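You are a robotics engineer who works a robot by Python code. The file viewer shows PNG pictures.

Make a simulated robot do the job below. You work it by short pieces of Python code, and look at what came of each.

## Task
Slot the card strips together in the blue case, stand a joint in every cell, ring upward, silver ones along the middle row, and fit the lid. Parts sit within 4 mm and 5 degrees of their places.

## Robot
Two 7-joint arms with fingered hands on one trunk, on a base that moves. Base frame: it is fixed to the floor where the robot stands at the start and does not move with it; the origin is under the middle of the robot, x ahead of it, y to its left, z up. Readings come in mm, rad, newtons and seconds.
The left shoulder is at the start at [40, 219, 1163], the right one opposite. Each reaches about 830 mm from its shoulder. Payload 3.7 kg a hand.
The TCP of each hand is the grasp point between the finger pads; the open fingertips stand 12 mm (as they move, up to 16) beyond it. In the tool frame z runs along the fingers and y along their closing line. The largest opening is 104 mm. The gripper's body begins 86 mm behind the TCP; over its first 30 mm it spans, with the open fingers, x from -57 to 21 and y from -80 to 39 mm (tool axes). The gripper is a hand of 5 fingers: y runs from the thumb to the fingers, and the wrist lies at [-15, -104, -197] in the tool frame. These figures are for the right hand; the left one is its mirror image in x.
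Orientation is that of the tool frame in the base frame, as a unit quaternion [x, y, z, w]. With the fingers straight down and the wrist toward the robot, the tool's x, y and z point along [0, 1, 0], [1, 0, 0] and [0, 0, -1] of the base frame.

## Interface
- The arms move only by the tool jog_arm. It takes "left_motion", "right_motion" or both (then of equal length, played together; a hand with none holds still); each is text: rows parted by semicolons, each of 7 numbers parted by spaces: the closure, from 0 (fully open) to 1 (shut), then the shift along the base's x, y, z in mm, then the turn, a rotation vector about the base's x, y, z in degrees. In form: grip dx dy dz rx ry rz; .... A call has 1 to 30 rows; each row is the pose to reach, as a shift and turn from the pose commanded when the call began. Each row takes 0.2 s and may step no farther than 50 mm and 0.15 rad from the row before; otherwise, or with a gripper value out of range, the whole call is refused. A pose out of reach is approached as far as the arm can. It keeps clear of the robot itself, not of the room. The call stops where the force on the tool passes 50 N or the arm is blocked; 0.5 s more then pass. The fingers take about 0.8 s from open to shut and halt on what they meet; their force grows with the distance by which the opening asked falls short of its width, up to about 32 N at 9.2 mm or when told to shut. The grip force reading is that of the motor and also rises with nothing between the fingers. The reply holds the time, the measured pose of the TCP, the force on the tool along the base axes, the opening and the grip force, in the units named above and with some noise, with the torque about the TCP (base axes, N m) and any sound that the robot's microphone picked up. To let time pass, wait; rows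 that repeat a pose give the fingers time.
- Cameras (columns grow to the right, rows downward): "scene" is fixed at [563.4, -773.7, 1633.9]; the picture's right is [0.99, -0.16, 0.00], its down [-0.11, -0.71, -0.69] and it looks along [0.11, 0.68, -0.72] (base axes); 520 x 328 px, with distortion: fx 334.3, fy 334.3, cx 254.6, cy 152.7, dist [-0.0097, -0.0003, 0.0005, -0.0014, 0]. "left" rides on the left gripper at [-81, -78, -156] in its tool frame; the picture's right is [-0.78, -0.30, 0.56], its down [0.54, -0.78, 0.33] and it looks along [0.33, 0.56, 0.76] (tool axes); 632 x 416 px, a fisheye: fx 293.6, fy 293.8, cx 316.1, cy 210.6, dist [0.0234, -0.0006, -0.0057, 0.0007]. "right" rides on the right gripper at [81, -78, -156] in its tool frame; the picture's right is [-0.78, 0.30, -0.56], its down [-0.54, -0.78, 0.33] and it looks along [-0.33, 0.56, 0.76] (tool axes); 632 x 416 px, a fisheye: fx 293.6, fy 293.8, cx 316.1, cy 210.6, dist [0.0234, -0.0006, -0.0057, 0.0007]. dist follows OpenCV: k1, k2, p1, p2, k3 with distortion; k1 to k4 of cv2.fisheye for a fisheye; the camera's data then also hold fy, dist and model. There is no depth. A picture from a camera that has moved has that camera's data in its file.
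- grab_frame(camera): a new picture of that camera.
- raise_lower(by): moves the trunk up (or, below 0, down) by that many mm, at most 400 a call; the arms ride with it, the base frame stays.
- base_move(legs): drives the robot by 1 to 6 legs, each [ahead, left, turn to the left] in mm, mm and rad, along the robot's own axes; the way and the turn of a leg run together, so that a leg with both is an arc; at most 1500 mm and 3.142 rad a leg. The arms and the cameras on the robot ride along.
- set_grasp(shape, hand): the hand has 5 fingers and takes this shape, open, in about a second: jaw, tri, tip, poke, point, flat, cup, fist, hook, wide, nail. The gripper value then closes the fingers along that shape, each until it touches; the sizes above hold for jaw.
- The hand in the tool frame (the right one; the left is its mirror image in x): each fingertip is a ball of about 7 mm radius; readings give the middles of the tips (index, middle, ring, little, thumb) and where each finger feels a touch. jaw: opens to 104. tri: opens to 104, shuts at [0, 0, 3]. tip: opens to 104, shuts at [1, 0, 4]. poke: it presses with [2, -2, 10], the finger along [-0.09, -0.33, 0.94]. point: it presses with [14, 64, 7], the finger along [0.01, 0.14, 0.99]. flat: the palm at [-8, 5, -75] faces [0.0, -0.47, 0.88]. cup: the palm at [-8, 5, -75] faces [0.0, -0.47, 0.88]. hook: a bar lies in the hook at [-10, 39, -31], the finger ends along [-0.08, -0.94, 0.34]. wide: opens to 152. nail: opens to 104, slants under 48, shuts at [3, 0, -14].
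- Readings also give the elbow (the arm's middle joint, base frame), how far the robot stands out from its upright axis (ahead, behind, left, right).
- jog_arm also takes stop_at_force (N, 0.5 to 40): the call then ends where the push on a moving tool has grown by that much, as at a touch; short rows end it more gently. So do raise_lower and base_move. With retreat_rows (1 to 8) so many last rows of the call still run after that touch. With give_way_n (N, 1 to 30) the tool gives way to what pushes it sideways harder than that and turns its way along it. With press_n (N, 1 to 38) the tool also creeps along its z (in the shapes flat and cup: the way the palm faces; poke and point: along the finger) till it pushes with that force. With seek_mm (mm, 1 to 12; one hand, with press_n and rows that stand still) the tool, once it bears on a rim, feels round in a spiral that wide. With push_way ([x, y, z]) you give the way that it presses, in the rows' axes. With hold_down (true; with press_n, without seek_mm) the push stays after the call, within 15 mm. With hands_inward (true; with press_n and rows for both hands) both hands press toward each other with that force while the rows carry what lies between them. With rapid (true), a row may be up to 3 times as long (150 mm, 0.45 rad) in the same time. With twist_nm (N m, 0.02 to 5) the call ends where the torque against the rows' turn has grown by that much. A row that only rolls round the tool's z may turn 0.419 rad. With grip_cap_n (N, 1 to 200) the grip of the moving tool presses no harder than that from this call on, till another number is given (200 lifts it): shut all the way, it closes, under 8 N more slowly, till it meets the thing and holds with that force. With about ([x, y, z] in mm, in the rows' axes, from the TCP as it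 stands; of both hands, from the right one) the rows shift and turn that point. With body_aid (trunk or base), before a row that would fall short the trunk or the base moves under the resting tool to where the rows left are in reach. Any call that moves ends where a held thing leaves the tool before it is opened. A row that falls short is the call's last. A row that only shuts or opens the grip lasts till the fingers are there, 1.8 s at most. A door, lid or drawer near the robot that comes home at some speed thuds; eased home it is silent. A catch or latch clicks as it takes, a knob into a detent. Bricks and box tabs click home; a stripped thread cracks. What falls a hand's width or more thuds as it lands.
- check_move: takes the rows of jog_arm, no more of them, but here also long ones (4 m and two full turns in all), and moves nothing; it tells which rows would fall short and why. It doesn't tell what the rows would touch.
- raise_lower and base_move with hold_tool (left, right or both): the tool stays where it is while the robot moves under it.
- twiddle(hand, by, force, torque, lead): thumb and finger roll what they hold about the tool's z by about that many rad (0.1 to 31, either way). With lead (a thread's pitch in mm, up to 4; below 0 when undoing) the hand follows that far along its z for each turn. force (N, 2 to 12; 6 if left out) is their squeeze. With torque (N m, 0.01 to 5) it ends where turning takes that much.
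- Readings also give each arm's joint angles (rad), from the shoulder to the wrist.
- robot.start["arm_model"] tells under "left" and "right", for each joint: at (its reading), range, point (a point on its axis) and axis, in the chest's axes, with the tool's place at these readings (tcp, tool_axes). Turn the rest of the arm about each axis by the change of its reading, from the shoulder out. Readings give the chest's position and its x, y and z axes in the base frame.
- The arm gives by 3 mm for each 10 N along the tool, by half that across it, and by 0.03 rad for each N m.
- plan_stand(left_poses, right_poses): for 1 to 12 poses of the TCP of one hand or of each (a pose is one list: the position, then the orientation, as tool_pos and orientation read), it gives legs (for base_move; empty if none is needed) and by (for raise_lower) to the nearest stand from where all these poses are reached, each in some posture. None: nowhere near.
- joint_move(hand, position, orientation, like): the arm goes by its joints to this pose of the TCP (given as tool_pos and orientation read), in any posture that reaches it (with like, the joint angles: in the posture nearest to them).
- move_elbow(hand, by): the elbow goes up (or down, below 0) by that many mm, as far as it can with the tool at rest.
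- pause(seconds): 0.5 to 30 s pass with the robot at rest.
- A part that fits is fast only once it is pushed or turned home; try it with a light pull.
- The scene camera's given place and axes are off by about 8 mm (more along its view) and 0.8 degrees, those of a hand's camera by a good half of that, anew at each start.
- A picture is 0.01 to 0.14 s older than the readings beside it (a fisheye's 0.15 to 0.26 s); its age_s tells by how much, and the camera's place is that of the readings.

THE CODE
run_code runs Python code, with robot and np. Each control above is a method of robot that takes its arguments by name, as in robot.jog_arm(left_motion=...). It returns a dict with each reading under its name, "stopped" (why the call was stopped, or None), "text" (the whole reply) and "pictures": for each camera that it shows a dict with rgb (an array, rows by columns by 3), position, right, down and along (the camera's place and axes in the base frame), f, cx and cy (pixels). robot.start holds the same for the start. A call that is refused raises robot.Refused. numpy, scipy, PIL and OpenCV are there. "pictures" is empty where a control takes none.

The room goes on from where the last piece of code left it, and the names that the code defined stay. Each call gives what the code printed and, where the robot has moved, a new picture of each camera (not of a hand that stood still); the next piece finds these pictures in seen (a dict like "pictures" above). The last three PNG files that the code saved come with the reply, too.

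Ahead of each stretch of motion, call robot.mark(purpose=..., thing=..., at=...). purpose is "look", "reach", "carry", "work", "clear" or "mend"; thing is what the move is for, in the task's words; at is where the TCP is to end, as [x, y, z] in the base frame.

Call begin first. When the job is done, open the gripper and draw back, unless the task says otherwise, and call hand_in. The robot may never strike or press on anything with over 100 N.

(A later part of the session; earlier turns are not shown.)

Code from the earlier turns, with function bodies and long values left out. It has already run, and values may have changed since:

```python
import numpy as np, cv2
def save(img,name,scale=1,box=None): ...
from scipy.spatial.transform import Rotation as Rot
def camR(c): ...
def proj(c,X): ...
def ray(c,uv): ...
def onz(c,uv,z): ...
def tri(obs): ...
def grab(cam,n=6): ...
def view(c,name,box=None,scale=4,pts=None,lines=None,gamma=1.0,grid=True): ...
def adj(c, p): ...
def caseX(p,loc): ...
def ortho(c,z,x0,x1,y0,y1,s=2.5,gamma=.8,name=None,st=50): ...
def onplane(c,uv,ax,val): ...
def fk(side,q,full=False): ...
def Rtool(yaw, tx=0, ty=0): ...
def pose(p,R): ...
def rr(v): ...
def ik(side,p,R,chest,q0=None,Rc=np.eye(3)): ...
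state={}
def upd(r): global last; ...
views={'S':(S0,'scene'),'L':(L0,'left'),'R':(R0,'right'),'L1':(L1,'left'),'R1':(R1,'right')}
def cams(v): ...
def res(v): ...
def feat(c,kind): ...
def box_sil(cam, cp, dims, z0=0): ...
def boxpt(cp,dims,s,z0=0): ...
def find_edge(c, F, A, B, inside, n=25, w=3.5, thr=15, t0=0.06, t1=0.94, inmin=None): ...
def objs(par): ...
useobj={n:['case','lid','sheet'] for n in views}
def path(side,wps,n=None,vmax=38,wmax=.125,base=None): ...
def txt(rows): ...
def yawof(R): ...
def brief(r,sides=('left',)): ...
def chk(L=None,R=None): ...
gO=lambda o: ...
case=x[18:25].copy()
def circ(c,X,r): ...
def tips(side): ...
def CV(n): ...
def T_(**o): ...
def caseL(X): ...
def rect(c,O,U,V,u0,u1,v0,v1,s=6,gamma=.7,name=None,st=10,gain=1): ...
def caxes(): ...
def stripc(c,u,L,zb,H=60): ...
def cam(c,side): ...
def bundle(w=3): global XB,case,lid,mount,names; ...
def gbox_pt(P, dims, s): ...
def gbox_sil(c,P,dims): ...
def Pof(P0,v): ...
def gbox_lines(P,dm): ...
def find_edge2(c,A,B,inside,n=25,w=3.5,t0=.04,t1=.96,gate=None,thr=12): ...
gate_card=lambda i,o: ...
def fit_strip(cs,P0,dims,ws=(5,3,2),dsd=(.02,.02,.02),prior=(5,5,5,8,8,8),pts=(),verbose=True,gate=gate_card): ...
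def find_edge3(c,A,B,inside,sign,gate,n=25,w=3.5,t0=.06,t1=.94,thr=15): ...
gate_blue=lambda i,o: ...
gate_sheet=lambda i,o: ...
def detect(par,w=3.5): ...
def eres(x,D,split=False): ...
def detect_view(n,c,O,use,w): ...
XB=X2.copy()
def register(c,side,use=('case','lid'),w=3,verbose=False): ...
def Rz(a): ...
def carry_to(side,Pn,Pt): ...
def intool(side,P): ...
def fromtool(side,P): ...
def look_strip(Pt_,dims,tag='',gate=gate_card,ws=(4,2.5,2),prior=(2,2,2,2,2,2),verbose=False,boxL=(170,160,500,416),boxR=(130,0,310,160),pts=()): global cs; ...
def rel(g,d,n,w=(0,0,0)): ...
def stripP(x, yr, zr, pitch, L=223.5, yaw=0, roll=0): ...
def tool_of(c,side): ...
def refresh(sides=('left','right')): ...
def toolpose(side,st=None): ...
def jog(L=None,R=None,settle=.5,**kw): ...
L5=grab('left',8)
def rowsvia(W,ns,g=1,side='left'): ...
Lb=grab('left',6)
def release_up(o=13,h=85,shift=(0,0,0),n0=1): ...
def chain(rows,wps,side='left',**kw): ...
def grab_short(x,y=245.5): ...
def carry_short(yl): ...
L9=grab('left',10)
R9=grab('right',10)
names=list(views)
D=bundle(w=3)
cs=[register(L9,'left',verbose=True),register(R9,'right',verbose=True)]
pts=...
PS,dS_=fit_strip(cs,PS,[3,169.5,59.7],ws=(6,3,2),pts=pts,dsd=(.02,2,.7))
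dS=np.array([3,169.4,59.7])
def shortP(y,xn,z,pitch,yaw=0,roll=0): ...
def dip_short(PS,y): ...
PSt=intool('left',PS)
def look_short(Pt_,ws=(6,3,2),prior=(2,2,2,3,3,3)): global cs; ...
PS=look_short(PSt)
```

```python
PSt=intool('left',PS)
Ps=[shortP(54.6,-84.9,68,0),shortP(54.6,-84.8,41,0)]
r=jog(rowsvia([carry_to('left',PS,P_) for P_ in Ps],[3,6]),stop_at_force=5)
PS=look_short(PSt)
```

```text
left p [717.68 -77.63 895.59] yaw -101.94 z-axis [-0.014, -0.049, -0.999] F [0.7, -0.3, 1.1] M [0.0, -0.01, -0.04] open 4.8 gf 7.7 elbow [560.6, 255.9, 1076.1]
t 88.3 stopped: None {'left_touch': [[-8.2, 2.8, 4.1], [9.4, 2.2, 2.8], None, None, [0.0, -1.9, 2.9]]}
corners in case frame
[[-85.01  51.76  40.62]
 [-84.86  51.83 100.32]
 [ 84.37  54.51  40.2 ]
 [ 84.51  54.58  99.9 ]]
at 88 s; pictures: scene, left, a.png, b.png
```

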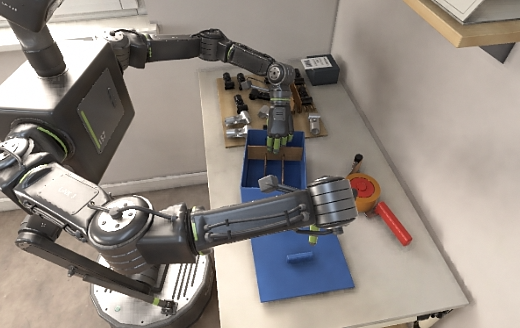

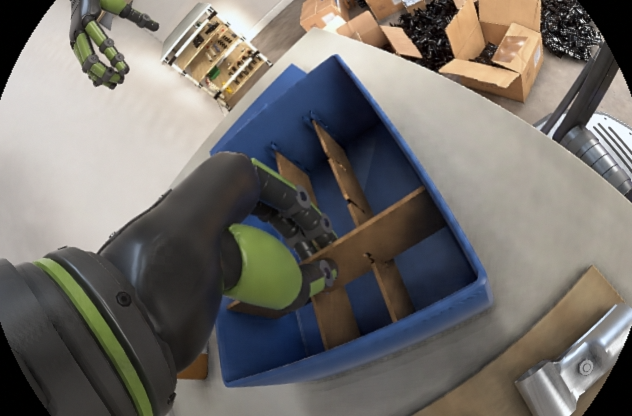

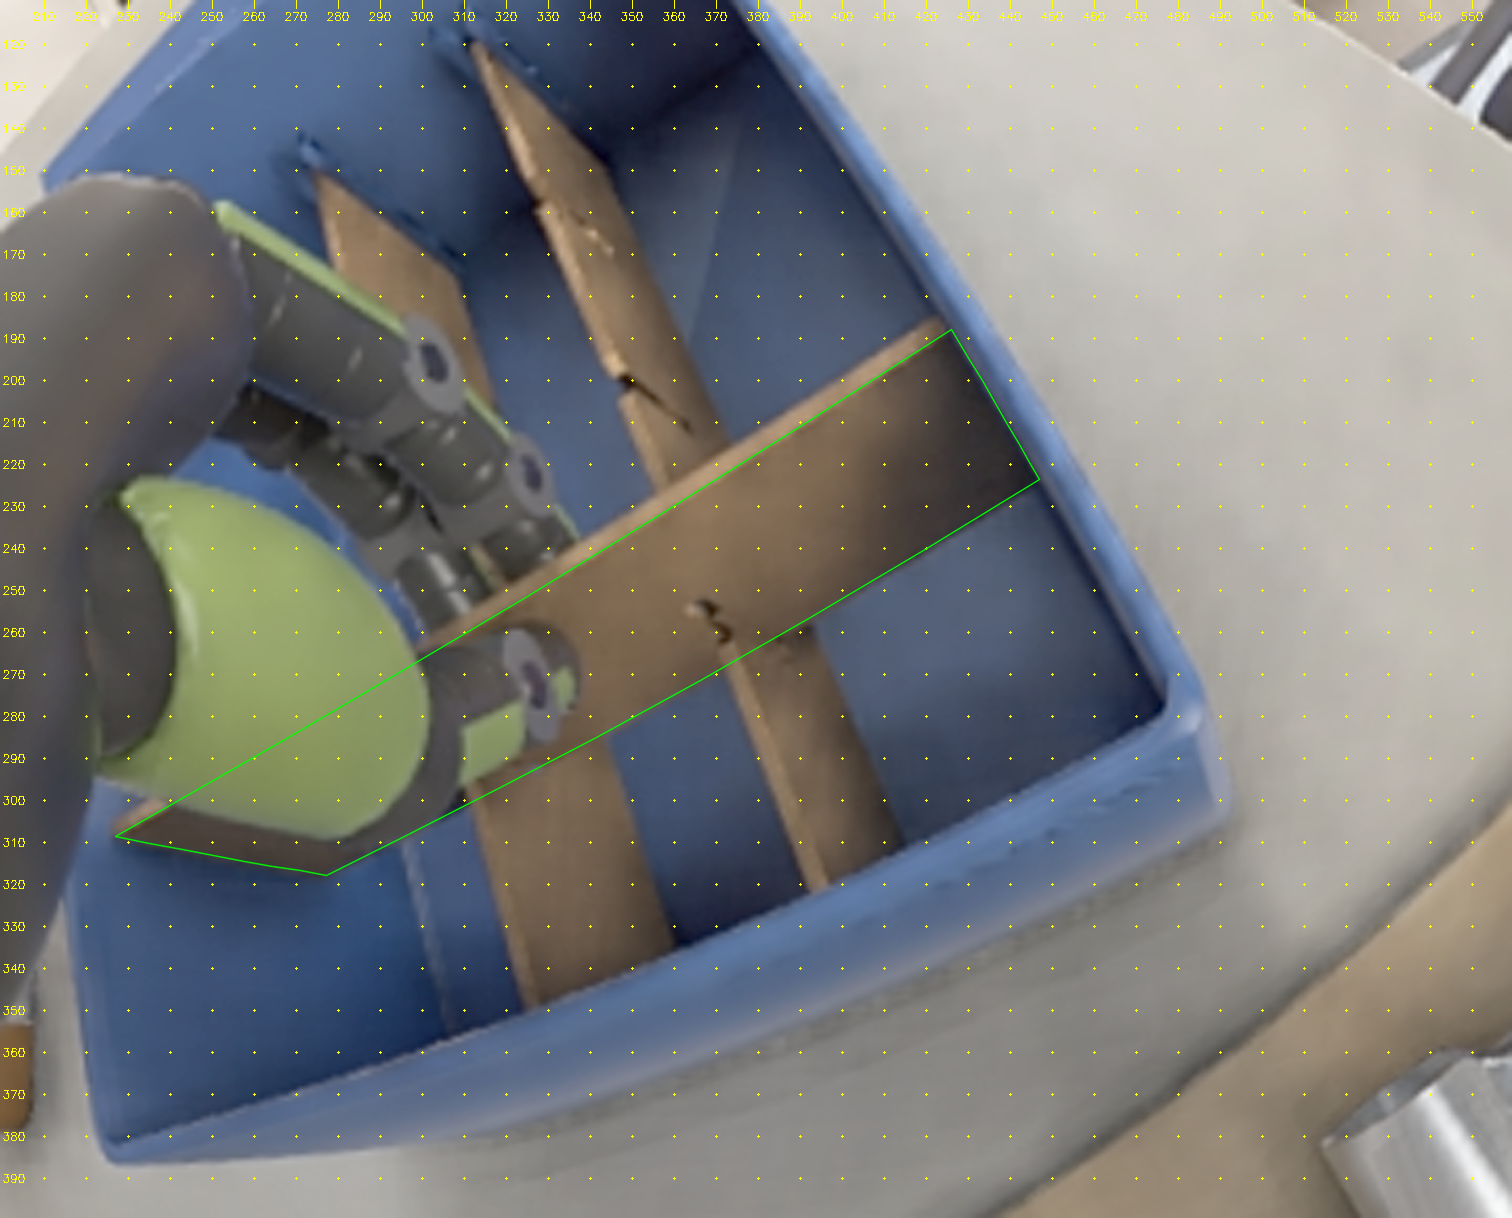

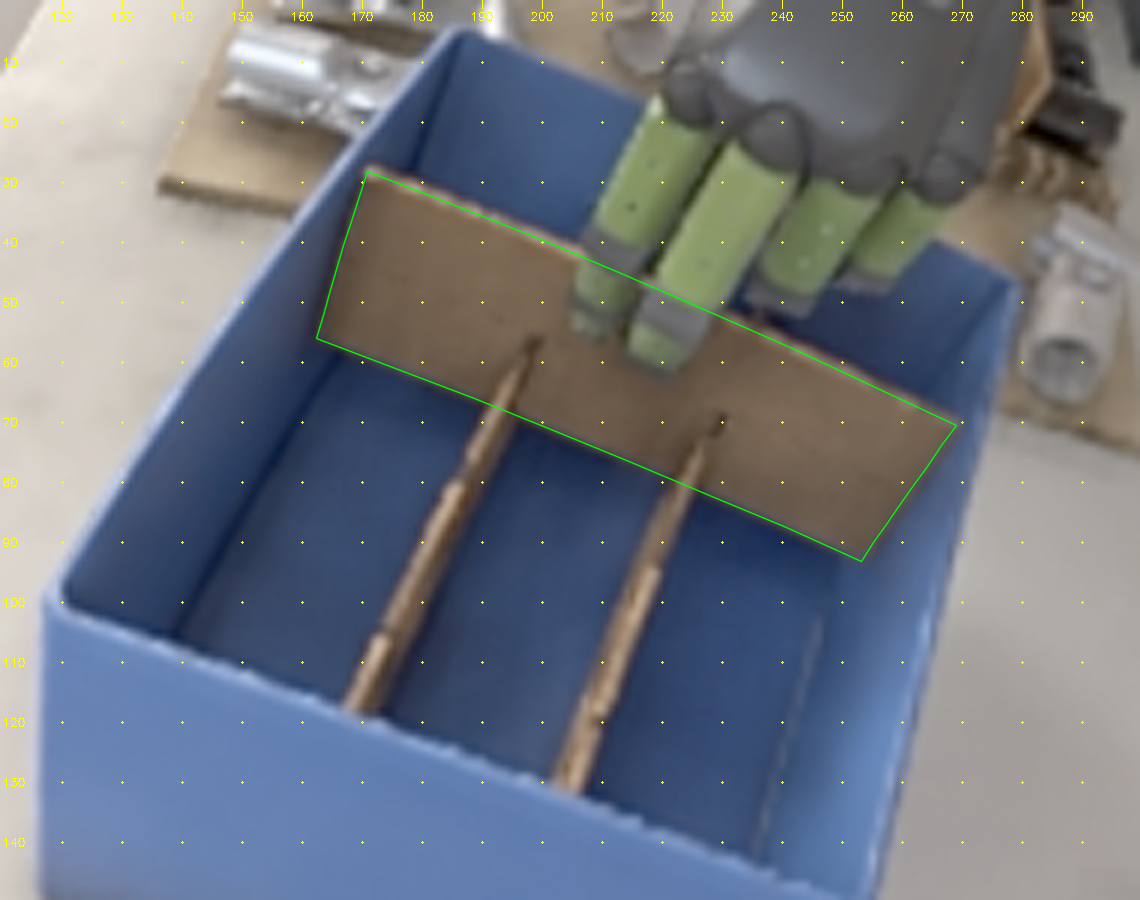

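```python
PSt=intool('left',PS)
Ps=[shortP(54.7,-84.8,39,0),shortP(54.7,-84.8,26,0),shortP(54.7,-84.8,-2,0)]
r=jog(rowsvia([carry_to('left',PS,P_) for P_ in Ps],[2,4,6]),stop_at_force=6)
P_=fromtool('left',PSt); print(caseL([gbox_pt(P_,dS,(.5,a,b)) for a in (0,1) for b in (0,1)]))
PS=look_short(PSt,ws=(3,2))
```

```text
left p [718.62 -76.77 858.48] yaw -102.85 z-axis [-0.006, -0.05, -0.999] F [0.6, 0.4, 1.6] M [-0.02, 0.02, 0.03] open 6.4 gf 8.4 elbow [557.3, 247.9, 1065.2]
t 91.5 stopped: stopped in row 12 (left hand): the force on the tool changed by as much as was asked; the commanded pose now lies on the row's line, as far along as the tool got {'left_touch': [[-9.9, 1.8, 2.8], [9.0, 2.4, 1.7], None, None, [0.7, -0.7, 1.5]]}
[[-83.86  54.09   2.83]
 [-84.22  54.1   62.53]
 [ 85.53  54.24   3.85]
 [ 85.17  54.24  63.55]]
corners in case frame
[[-83.9   54.19   2.96]
 [-84.19  54.22  62.66]
 [ 85.5   54.17   3.78]
 [ 85.21  54.2   63.48]]
at 92 s; pictures: scene, left, a.png, b.png
```

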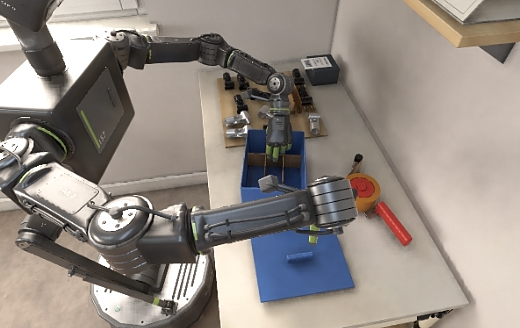

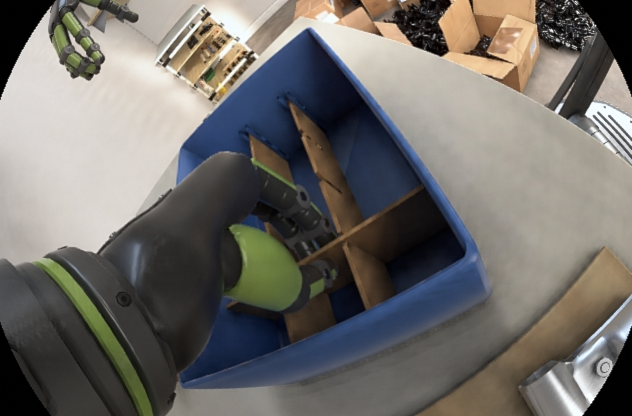

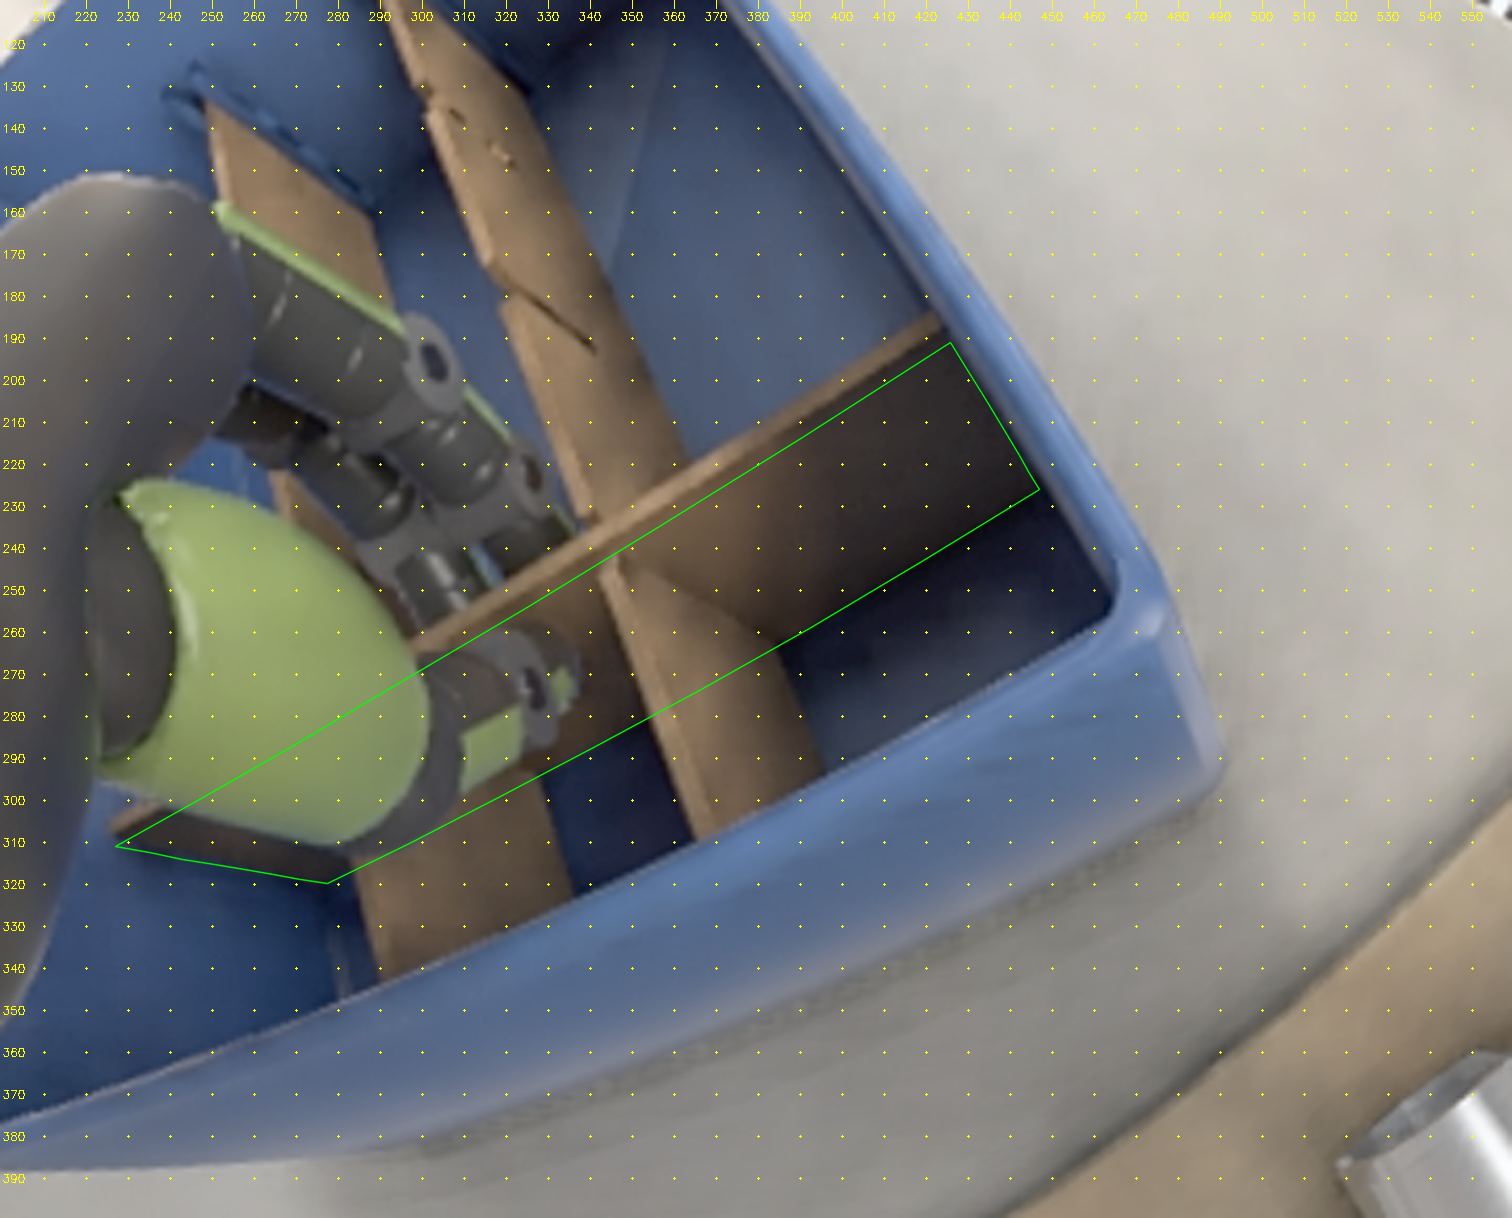

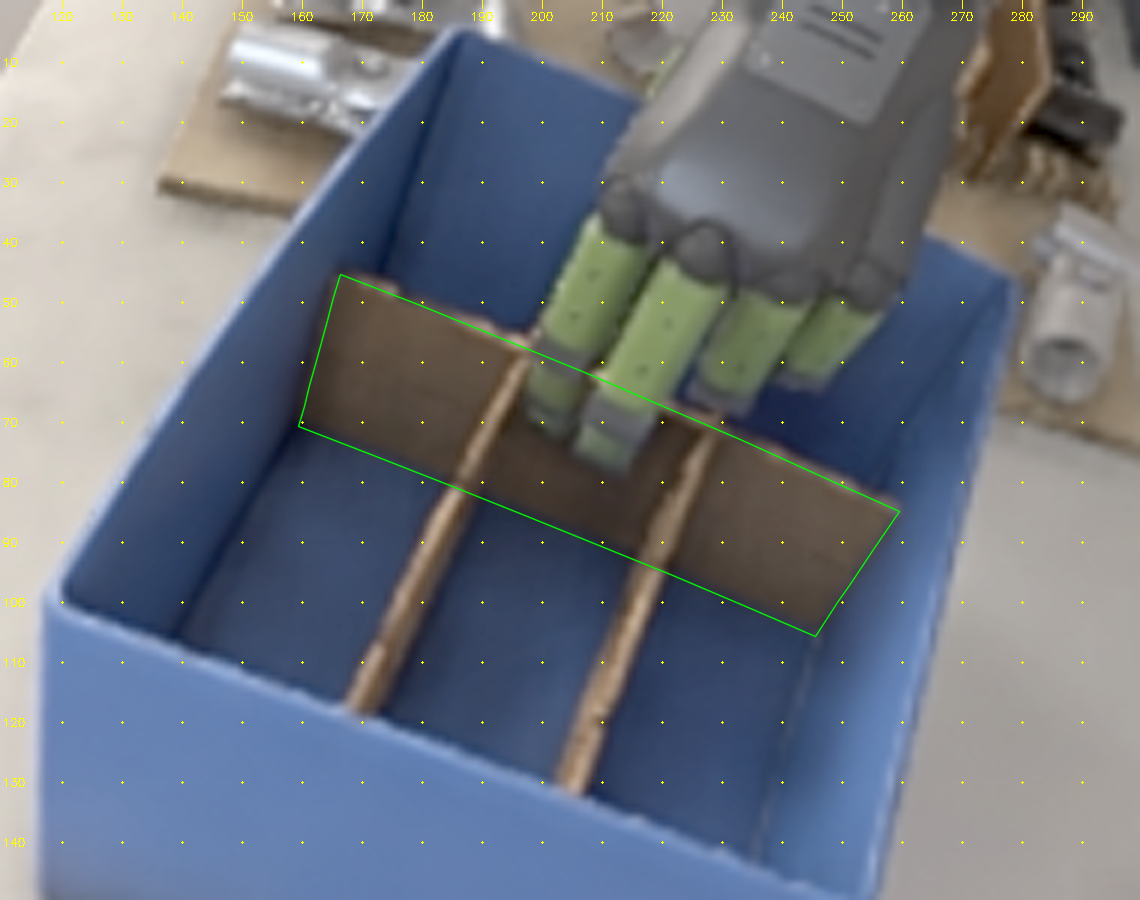

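```python
def go_short(x):
    robot.mark(purpose='clear',thing='short card strip',at=[float(a) for a in toolpose('left')[0]+[0,0,85]])
    r=jog(release_up(o=12),settle=0)
    robot.mark(purpose='reach',thing='short card strip',at=[x-3.7,245,862])
    p,R=toolpose('left')
    r=jog(path('left',[(p+[12,35,20],Rtool(-88,-5),gO(12)),([x-12,225,930],Rtool(-8,-14),gO(11)),([x-3.7,245.3,892],Rtool(0,-15),gO(11))],vmax=42,wmax=.13))
    c=cam(grab('left',10),'left')
    ln=sum([gbox_lines((np.array([x_,245.7,840.0]),np.eye(3)),dS)[:1] for x_ in (845.1,871.9) if x_>=x-1],[])
    view(c,'a.png',(200,120,560,416),4.5,gamma=.7,lines=ln); return c
c10=go_short(845.1)
```

```text
left p [717.52 -74.8  940.78] yaw -102.81 z-axis [-0.007, -0.05, -0.999] F [-0.1, 0.1, 0.1] M [0.02, 0.0, 0.0] open 11.5 gf 0.0 elbow [567.0, 256.2, 1097.7]
t 93.2 stopped: None {}
left p [843.45 246.09 892.25] yaw -0.38 z-axis [0.258, 0.001, -0.966] F [0.3, -0.2, 0.6] M [0.0, 0.01, 0.02] open 11.6 gf 0.0 elbow [434.3, 397.7, 1118.7]
t 97.3 stopped: None {}
at 97 s; pictures: scene, left, a.png
```

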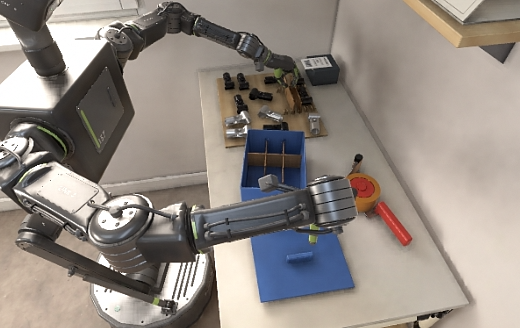

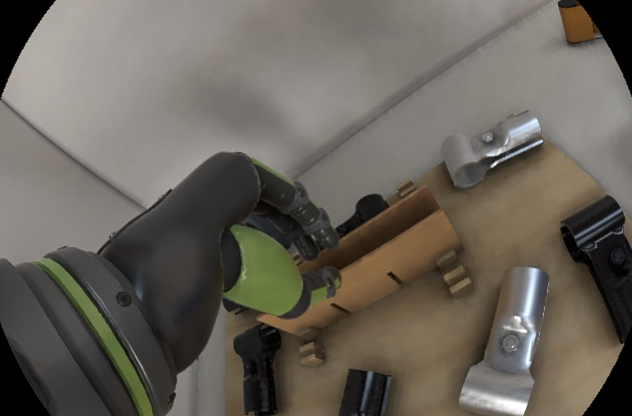

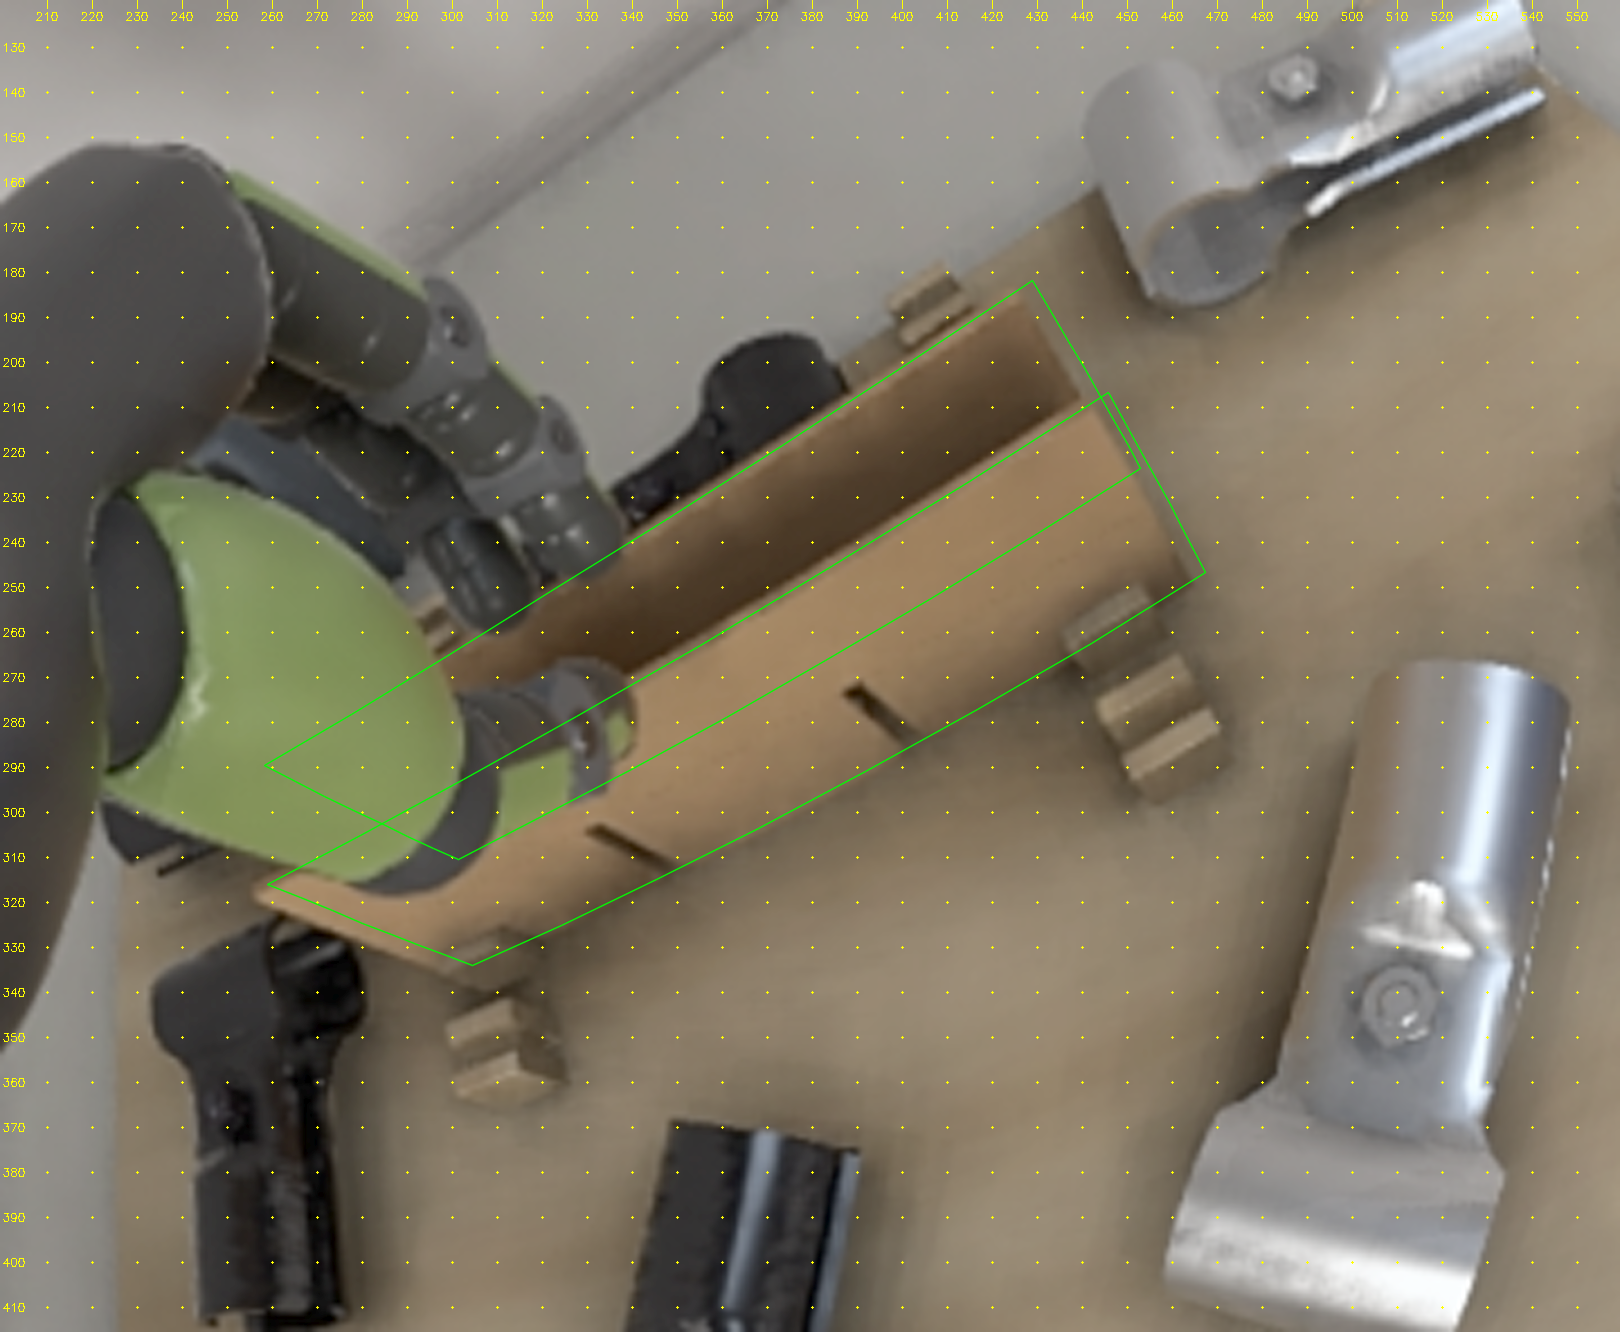

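```python
def grab_short(x,y=248,lean=-15):
    W=[(np.array([x-3.7,y,879]),Rtool(0,lean)),(np.array([x-3.7,y,861.5]),Rtool(0,lean))]
    rows=rowsvia(W,[2,4],g=gO(11)); g,d,w=rows[-1]
    rows+=[(1.0,d+[1.0,0,0],w),(1.0,d+[1.5,0,0],w)]
    r=jog(rows,grip_cap_n=8); print(state['left_fingertips'],state.get('left_touch'))
grab_short(845.3)
PS=(np.array([845.0,248,840.0]),np.eye(3)); PSt=intool('left',PS); print(PSt[0])
view(cam(grab('left',4),'left'),'a.png',(200,120,560,416),3,gamma=.7,lines=gbox_lines(PS,dS)[:1]);
```

```text
left p [842.18 246.3  863.78] yaw 0.17 z-axis [0.257, 0.001, -0.967] F [2.1, 0.0, 0.8] M [0.01, 0.05, 0.05] open 0.2 gf 7.7 elbow [439.8, 395.4, 1111.2]
t 99.4 stopped: None {'left_touch': [[-8.9, 1.6, -1.4], [8.2, 0.5, 3.6], None, None, [0.6, -4.2, 4.5]]}
[[-8.9, 5.8, 5.1], [8.6, 6.2, 3.9], [24.7, -7.1, -55.3], [36.0, -7.2, -62.6], [0.9, -9.5, 4.1]] [[-8.9, 1.6, -1.4], [8.2, 0.5, 3.6], None, None, [0.6, -4.2, 4.5]]
[ 1.68 -3.37 23.71]
at 99 s; pictures: scene, left, a.png
```

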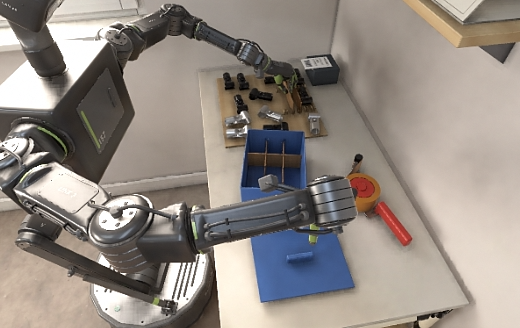

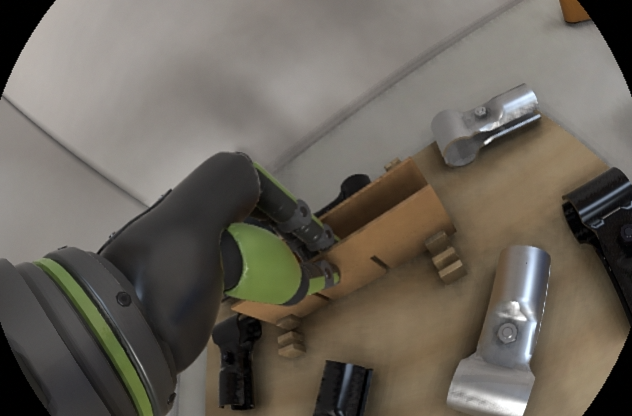

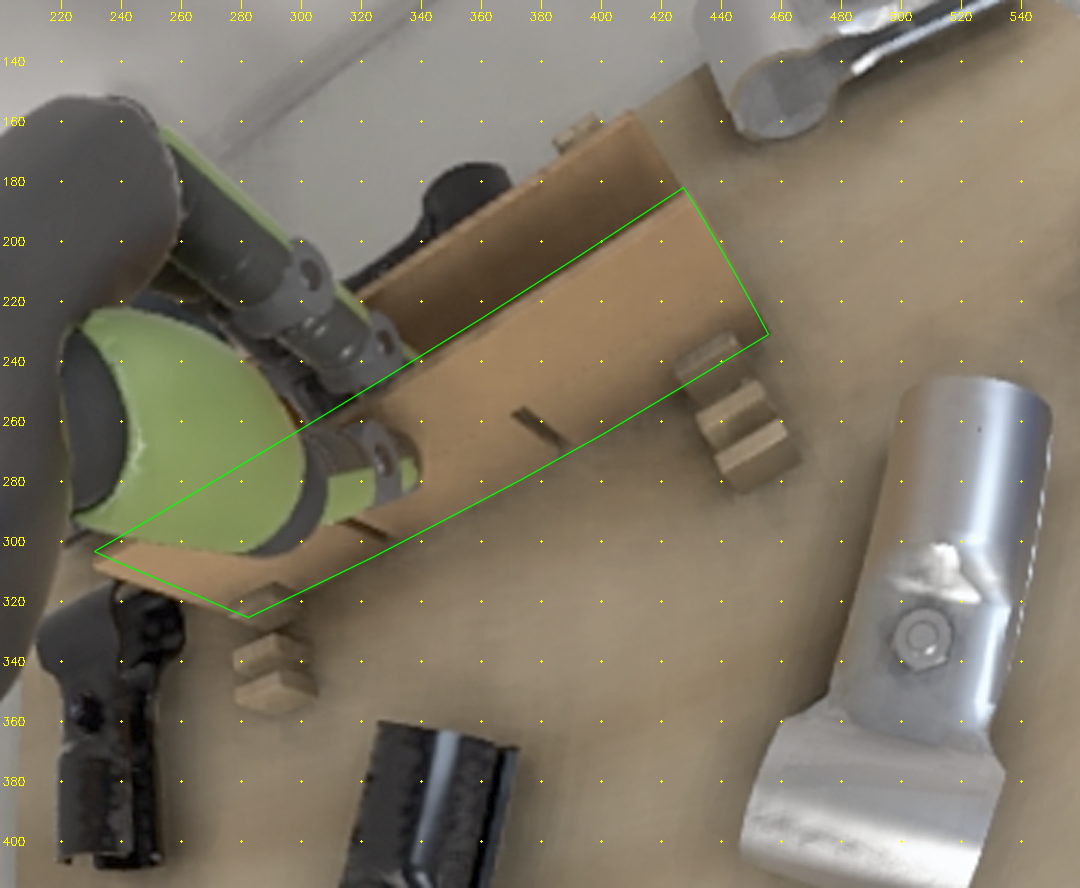

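```python
rows=carry_short(0.0); r=jog(rows); print(state['left_fingertips'],state['left_touch'])
PS=look_short(PSt,ws=(9,6,3,2),prior=(4,4,4,8,8,8))
```

```text
left p [ 713.43 -128.63  976.9 ] yaw -102.92 z-axis [-0.03, -0.127, -0.991] F [-0.2, -0.4, -0.3] M [-0.02, -0.06, 0.03] open 0.2 gf 7.7 elbow [577.1, 224.9, 1102.8]
t 104.5 stopped: None {'left_touch': [[-8.0, -2.2, 4.5], [9.6, 0.6, 3.7], None, None, [0.2, -4.5, 3.5]]}
[[-7.8, 1.5, 4.1], [8.6, 6.2, 3.9], [26.0, -4.2, -65.9], [36.8, -4.4, -71.0], [0.8, -9.0, 3.2]] [[-8.0, -2.2, 4.5], [9.6, 0.6, 3.7], None, None, [0.2, -4.5, 3.5]]
corners in case frame
[[-83.02  14.14 121.55]
 [-80.72  16.04 181.18]
 [ 84.01 -13.56 116.01]
 [ 86.31 -11.65 175.64]]
at 105 s; pictures: scene, left, a.png, b.png
```

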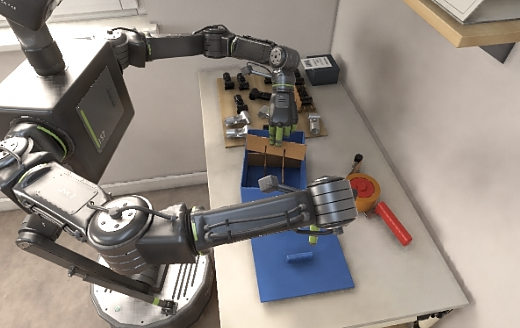

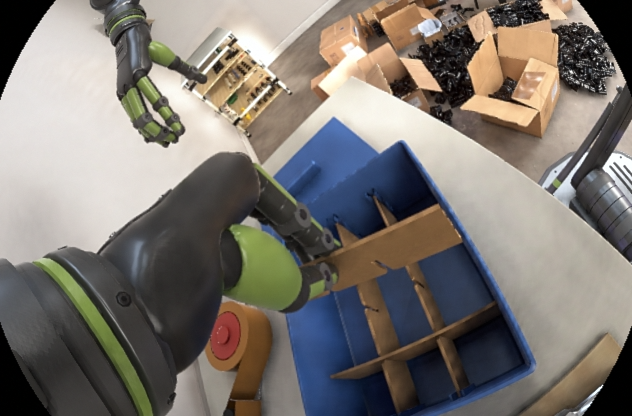

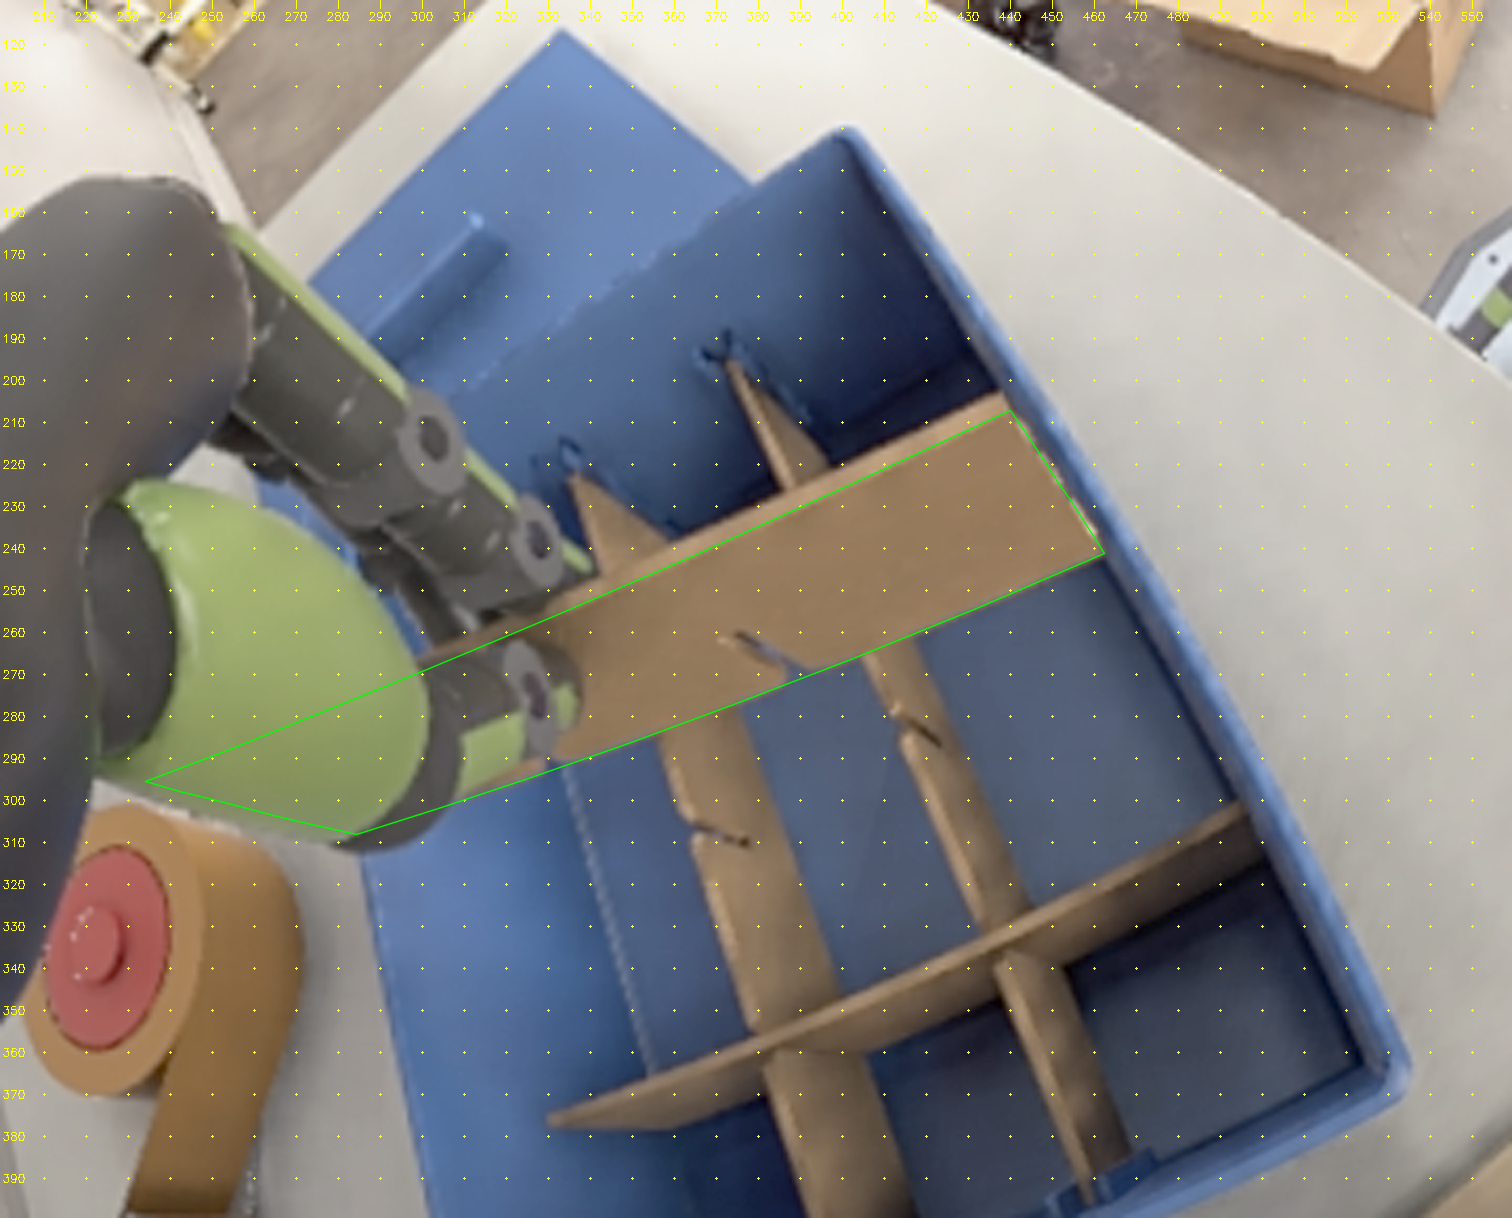

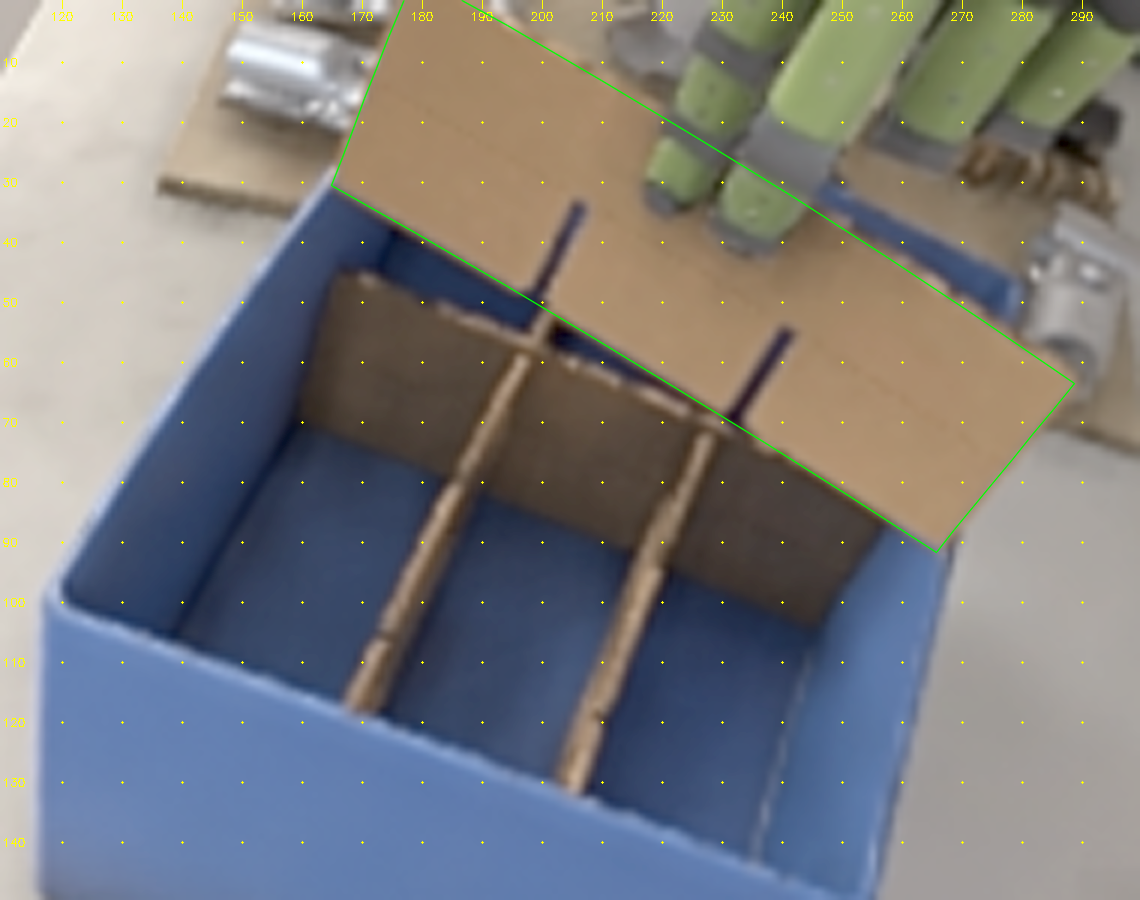

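```python
PSt=intool('left',PS)
robot.mark(purpose='carry',thing='short card strip',at=[710.0,-130.0,859.0])
W=[carry_to('left',PS,shortP(0,-82.3,115,2.6))]
print(W[0][0], toolpose('left')[0])
r=jog(rowsvia(W,[3]),stop_at_force=5)
PS=look_short(PSt)
```

```text
[ 710.31 -130.    976.96] [ 713.43 -128.63  976.9 ]
left p [ 707.41 -129.37  977.26] yaw -94.26 z-axis [0.073, -0.106, -0.992] F [0.9, -0.2, 0.1] M [-0.03, 0.02, 0.0] open 0.2 gf 7.8 elbow [571.6, 244.5, 1105.1]
t 105.6 stopped: None {'left_touch': [[-8.1, -2.3, 4.1], [10.1, 0.9, 3.2], None, None, [-0.5, -3.4, 3.0]]}
corners in case frame
[[-84.19   4.07 115.55]
 [-86.14   3.22 175.21]
 [ 85.09   1.15 121.02]
 [ 83.15   0.3  180.68]]
at 106 s; pictures: scene, left, a.png, b.png
```

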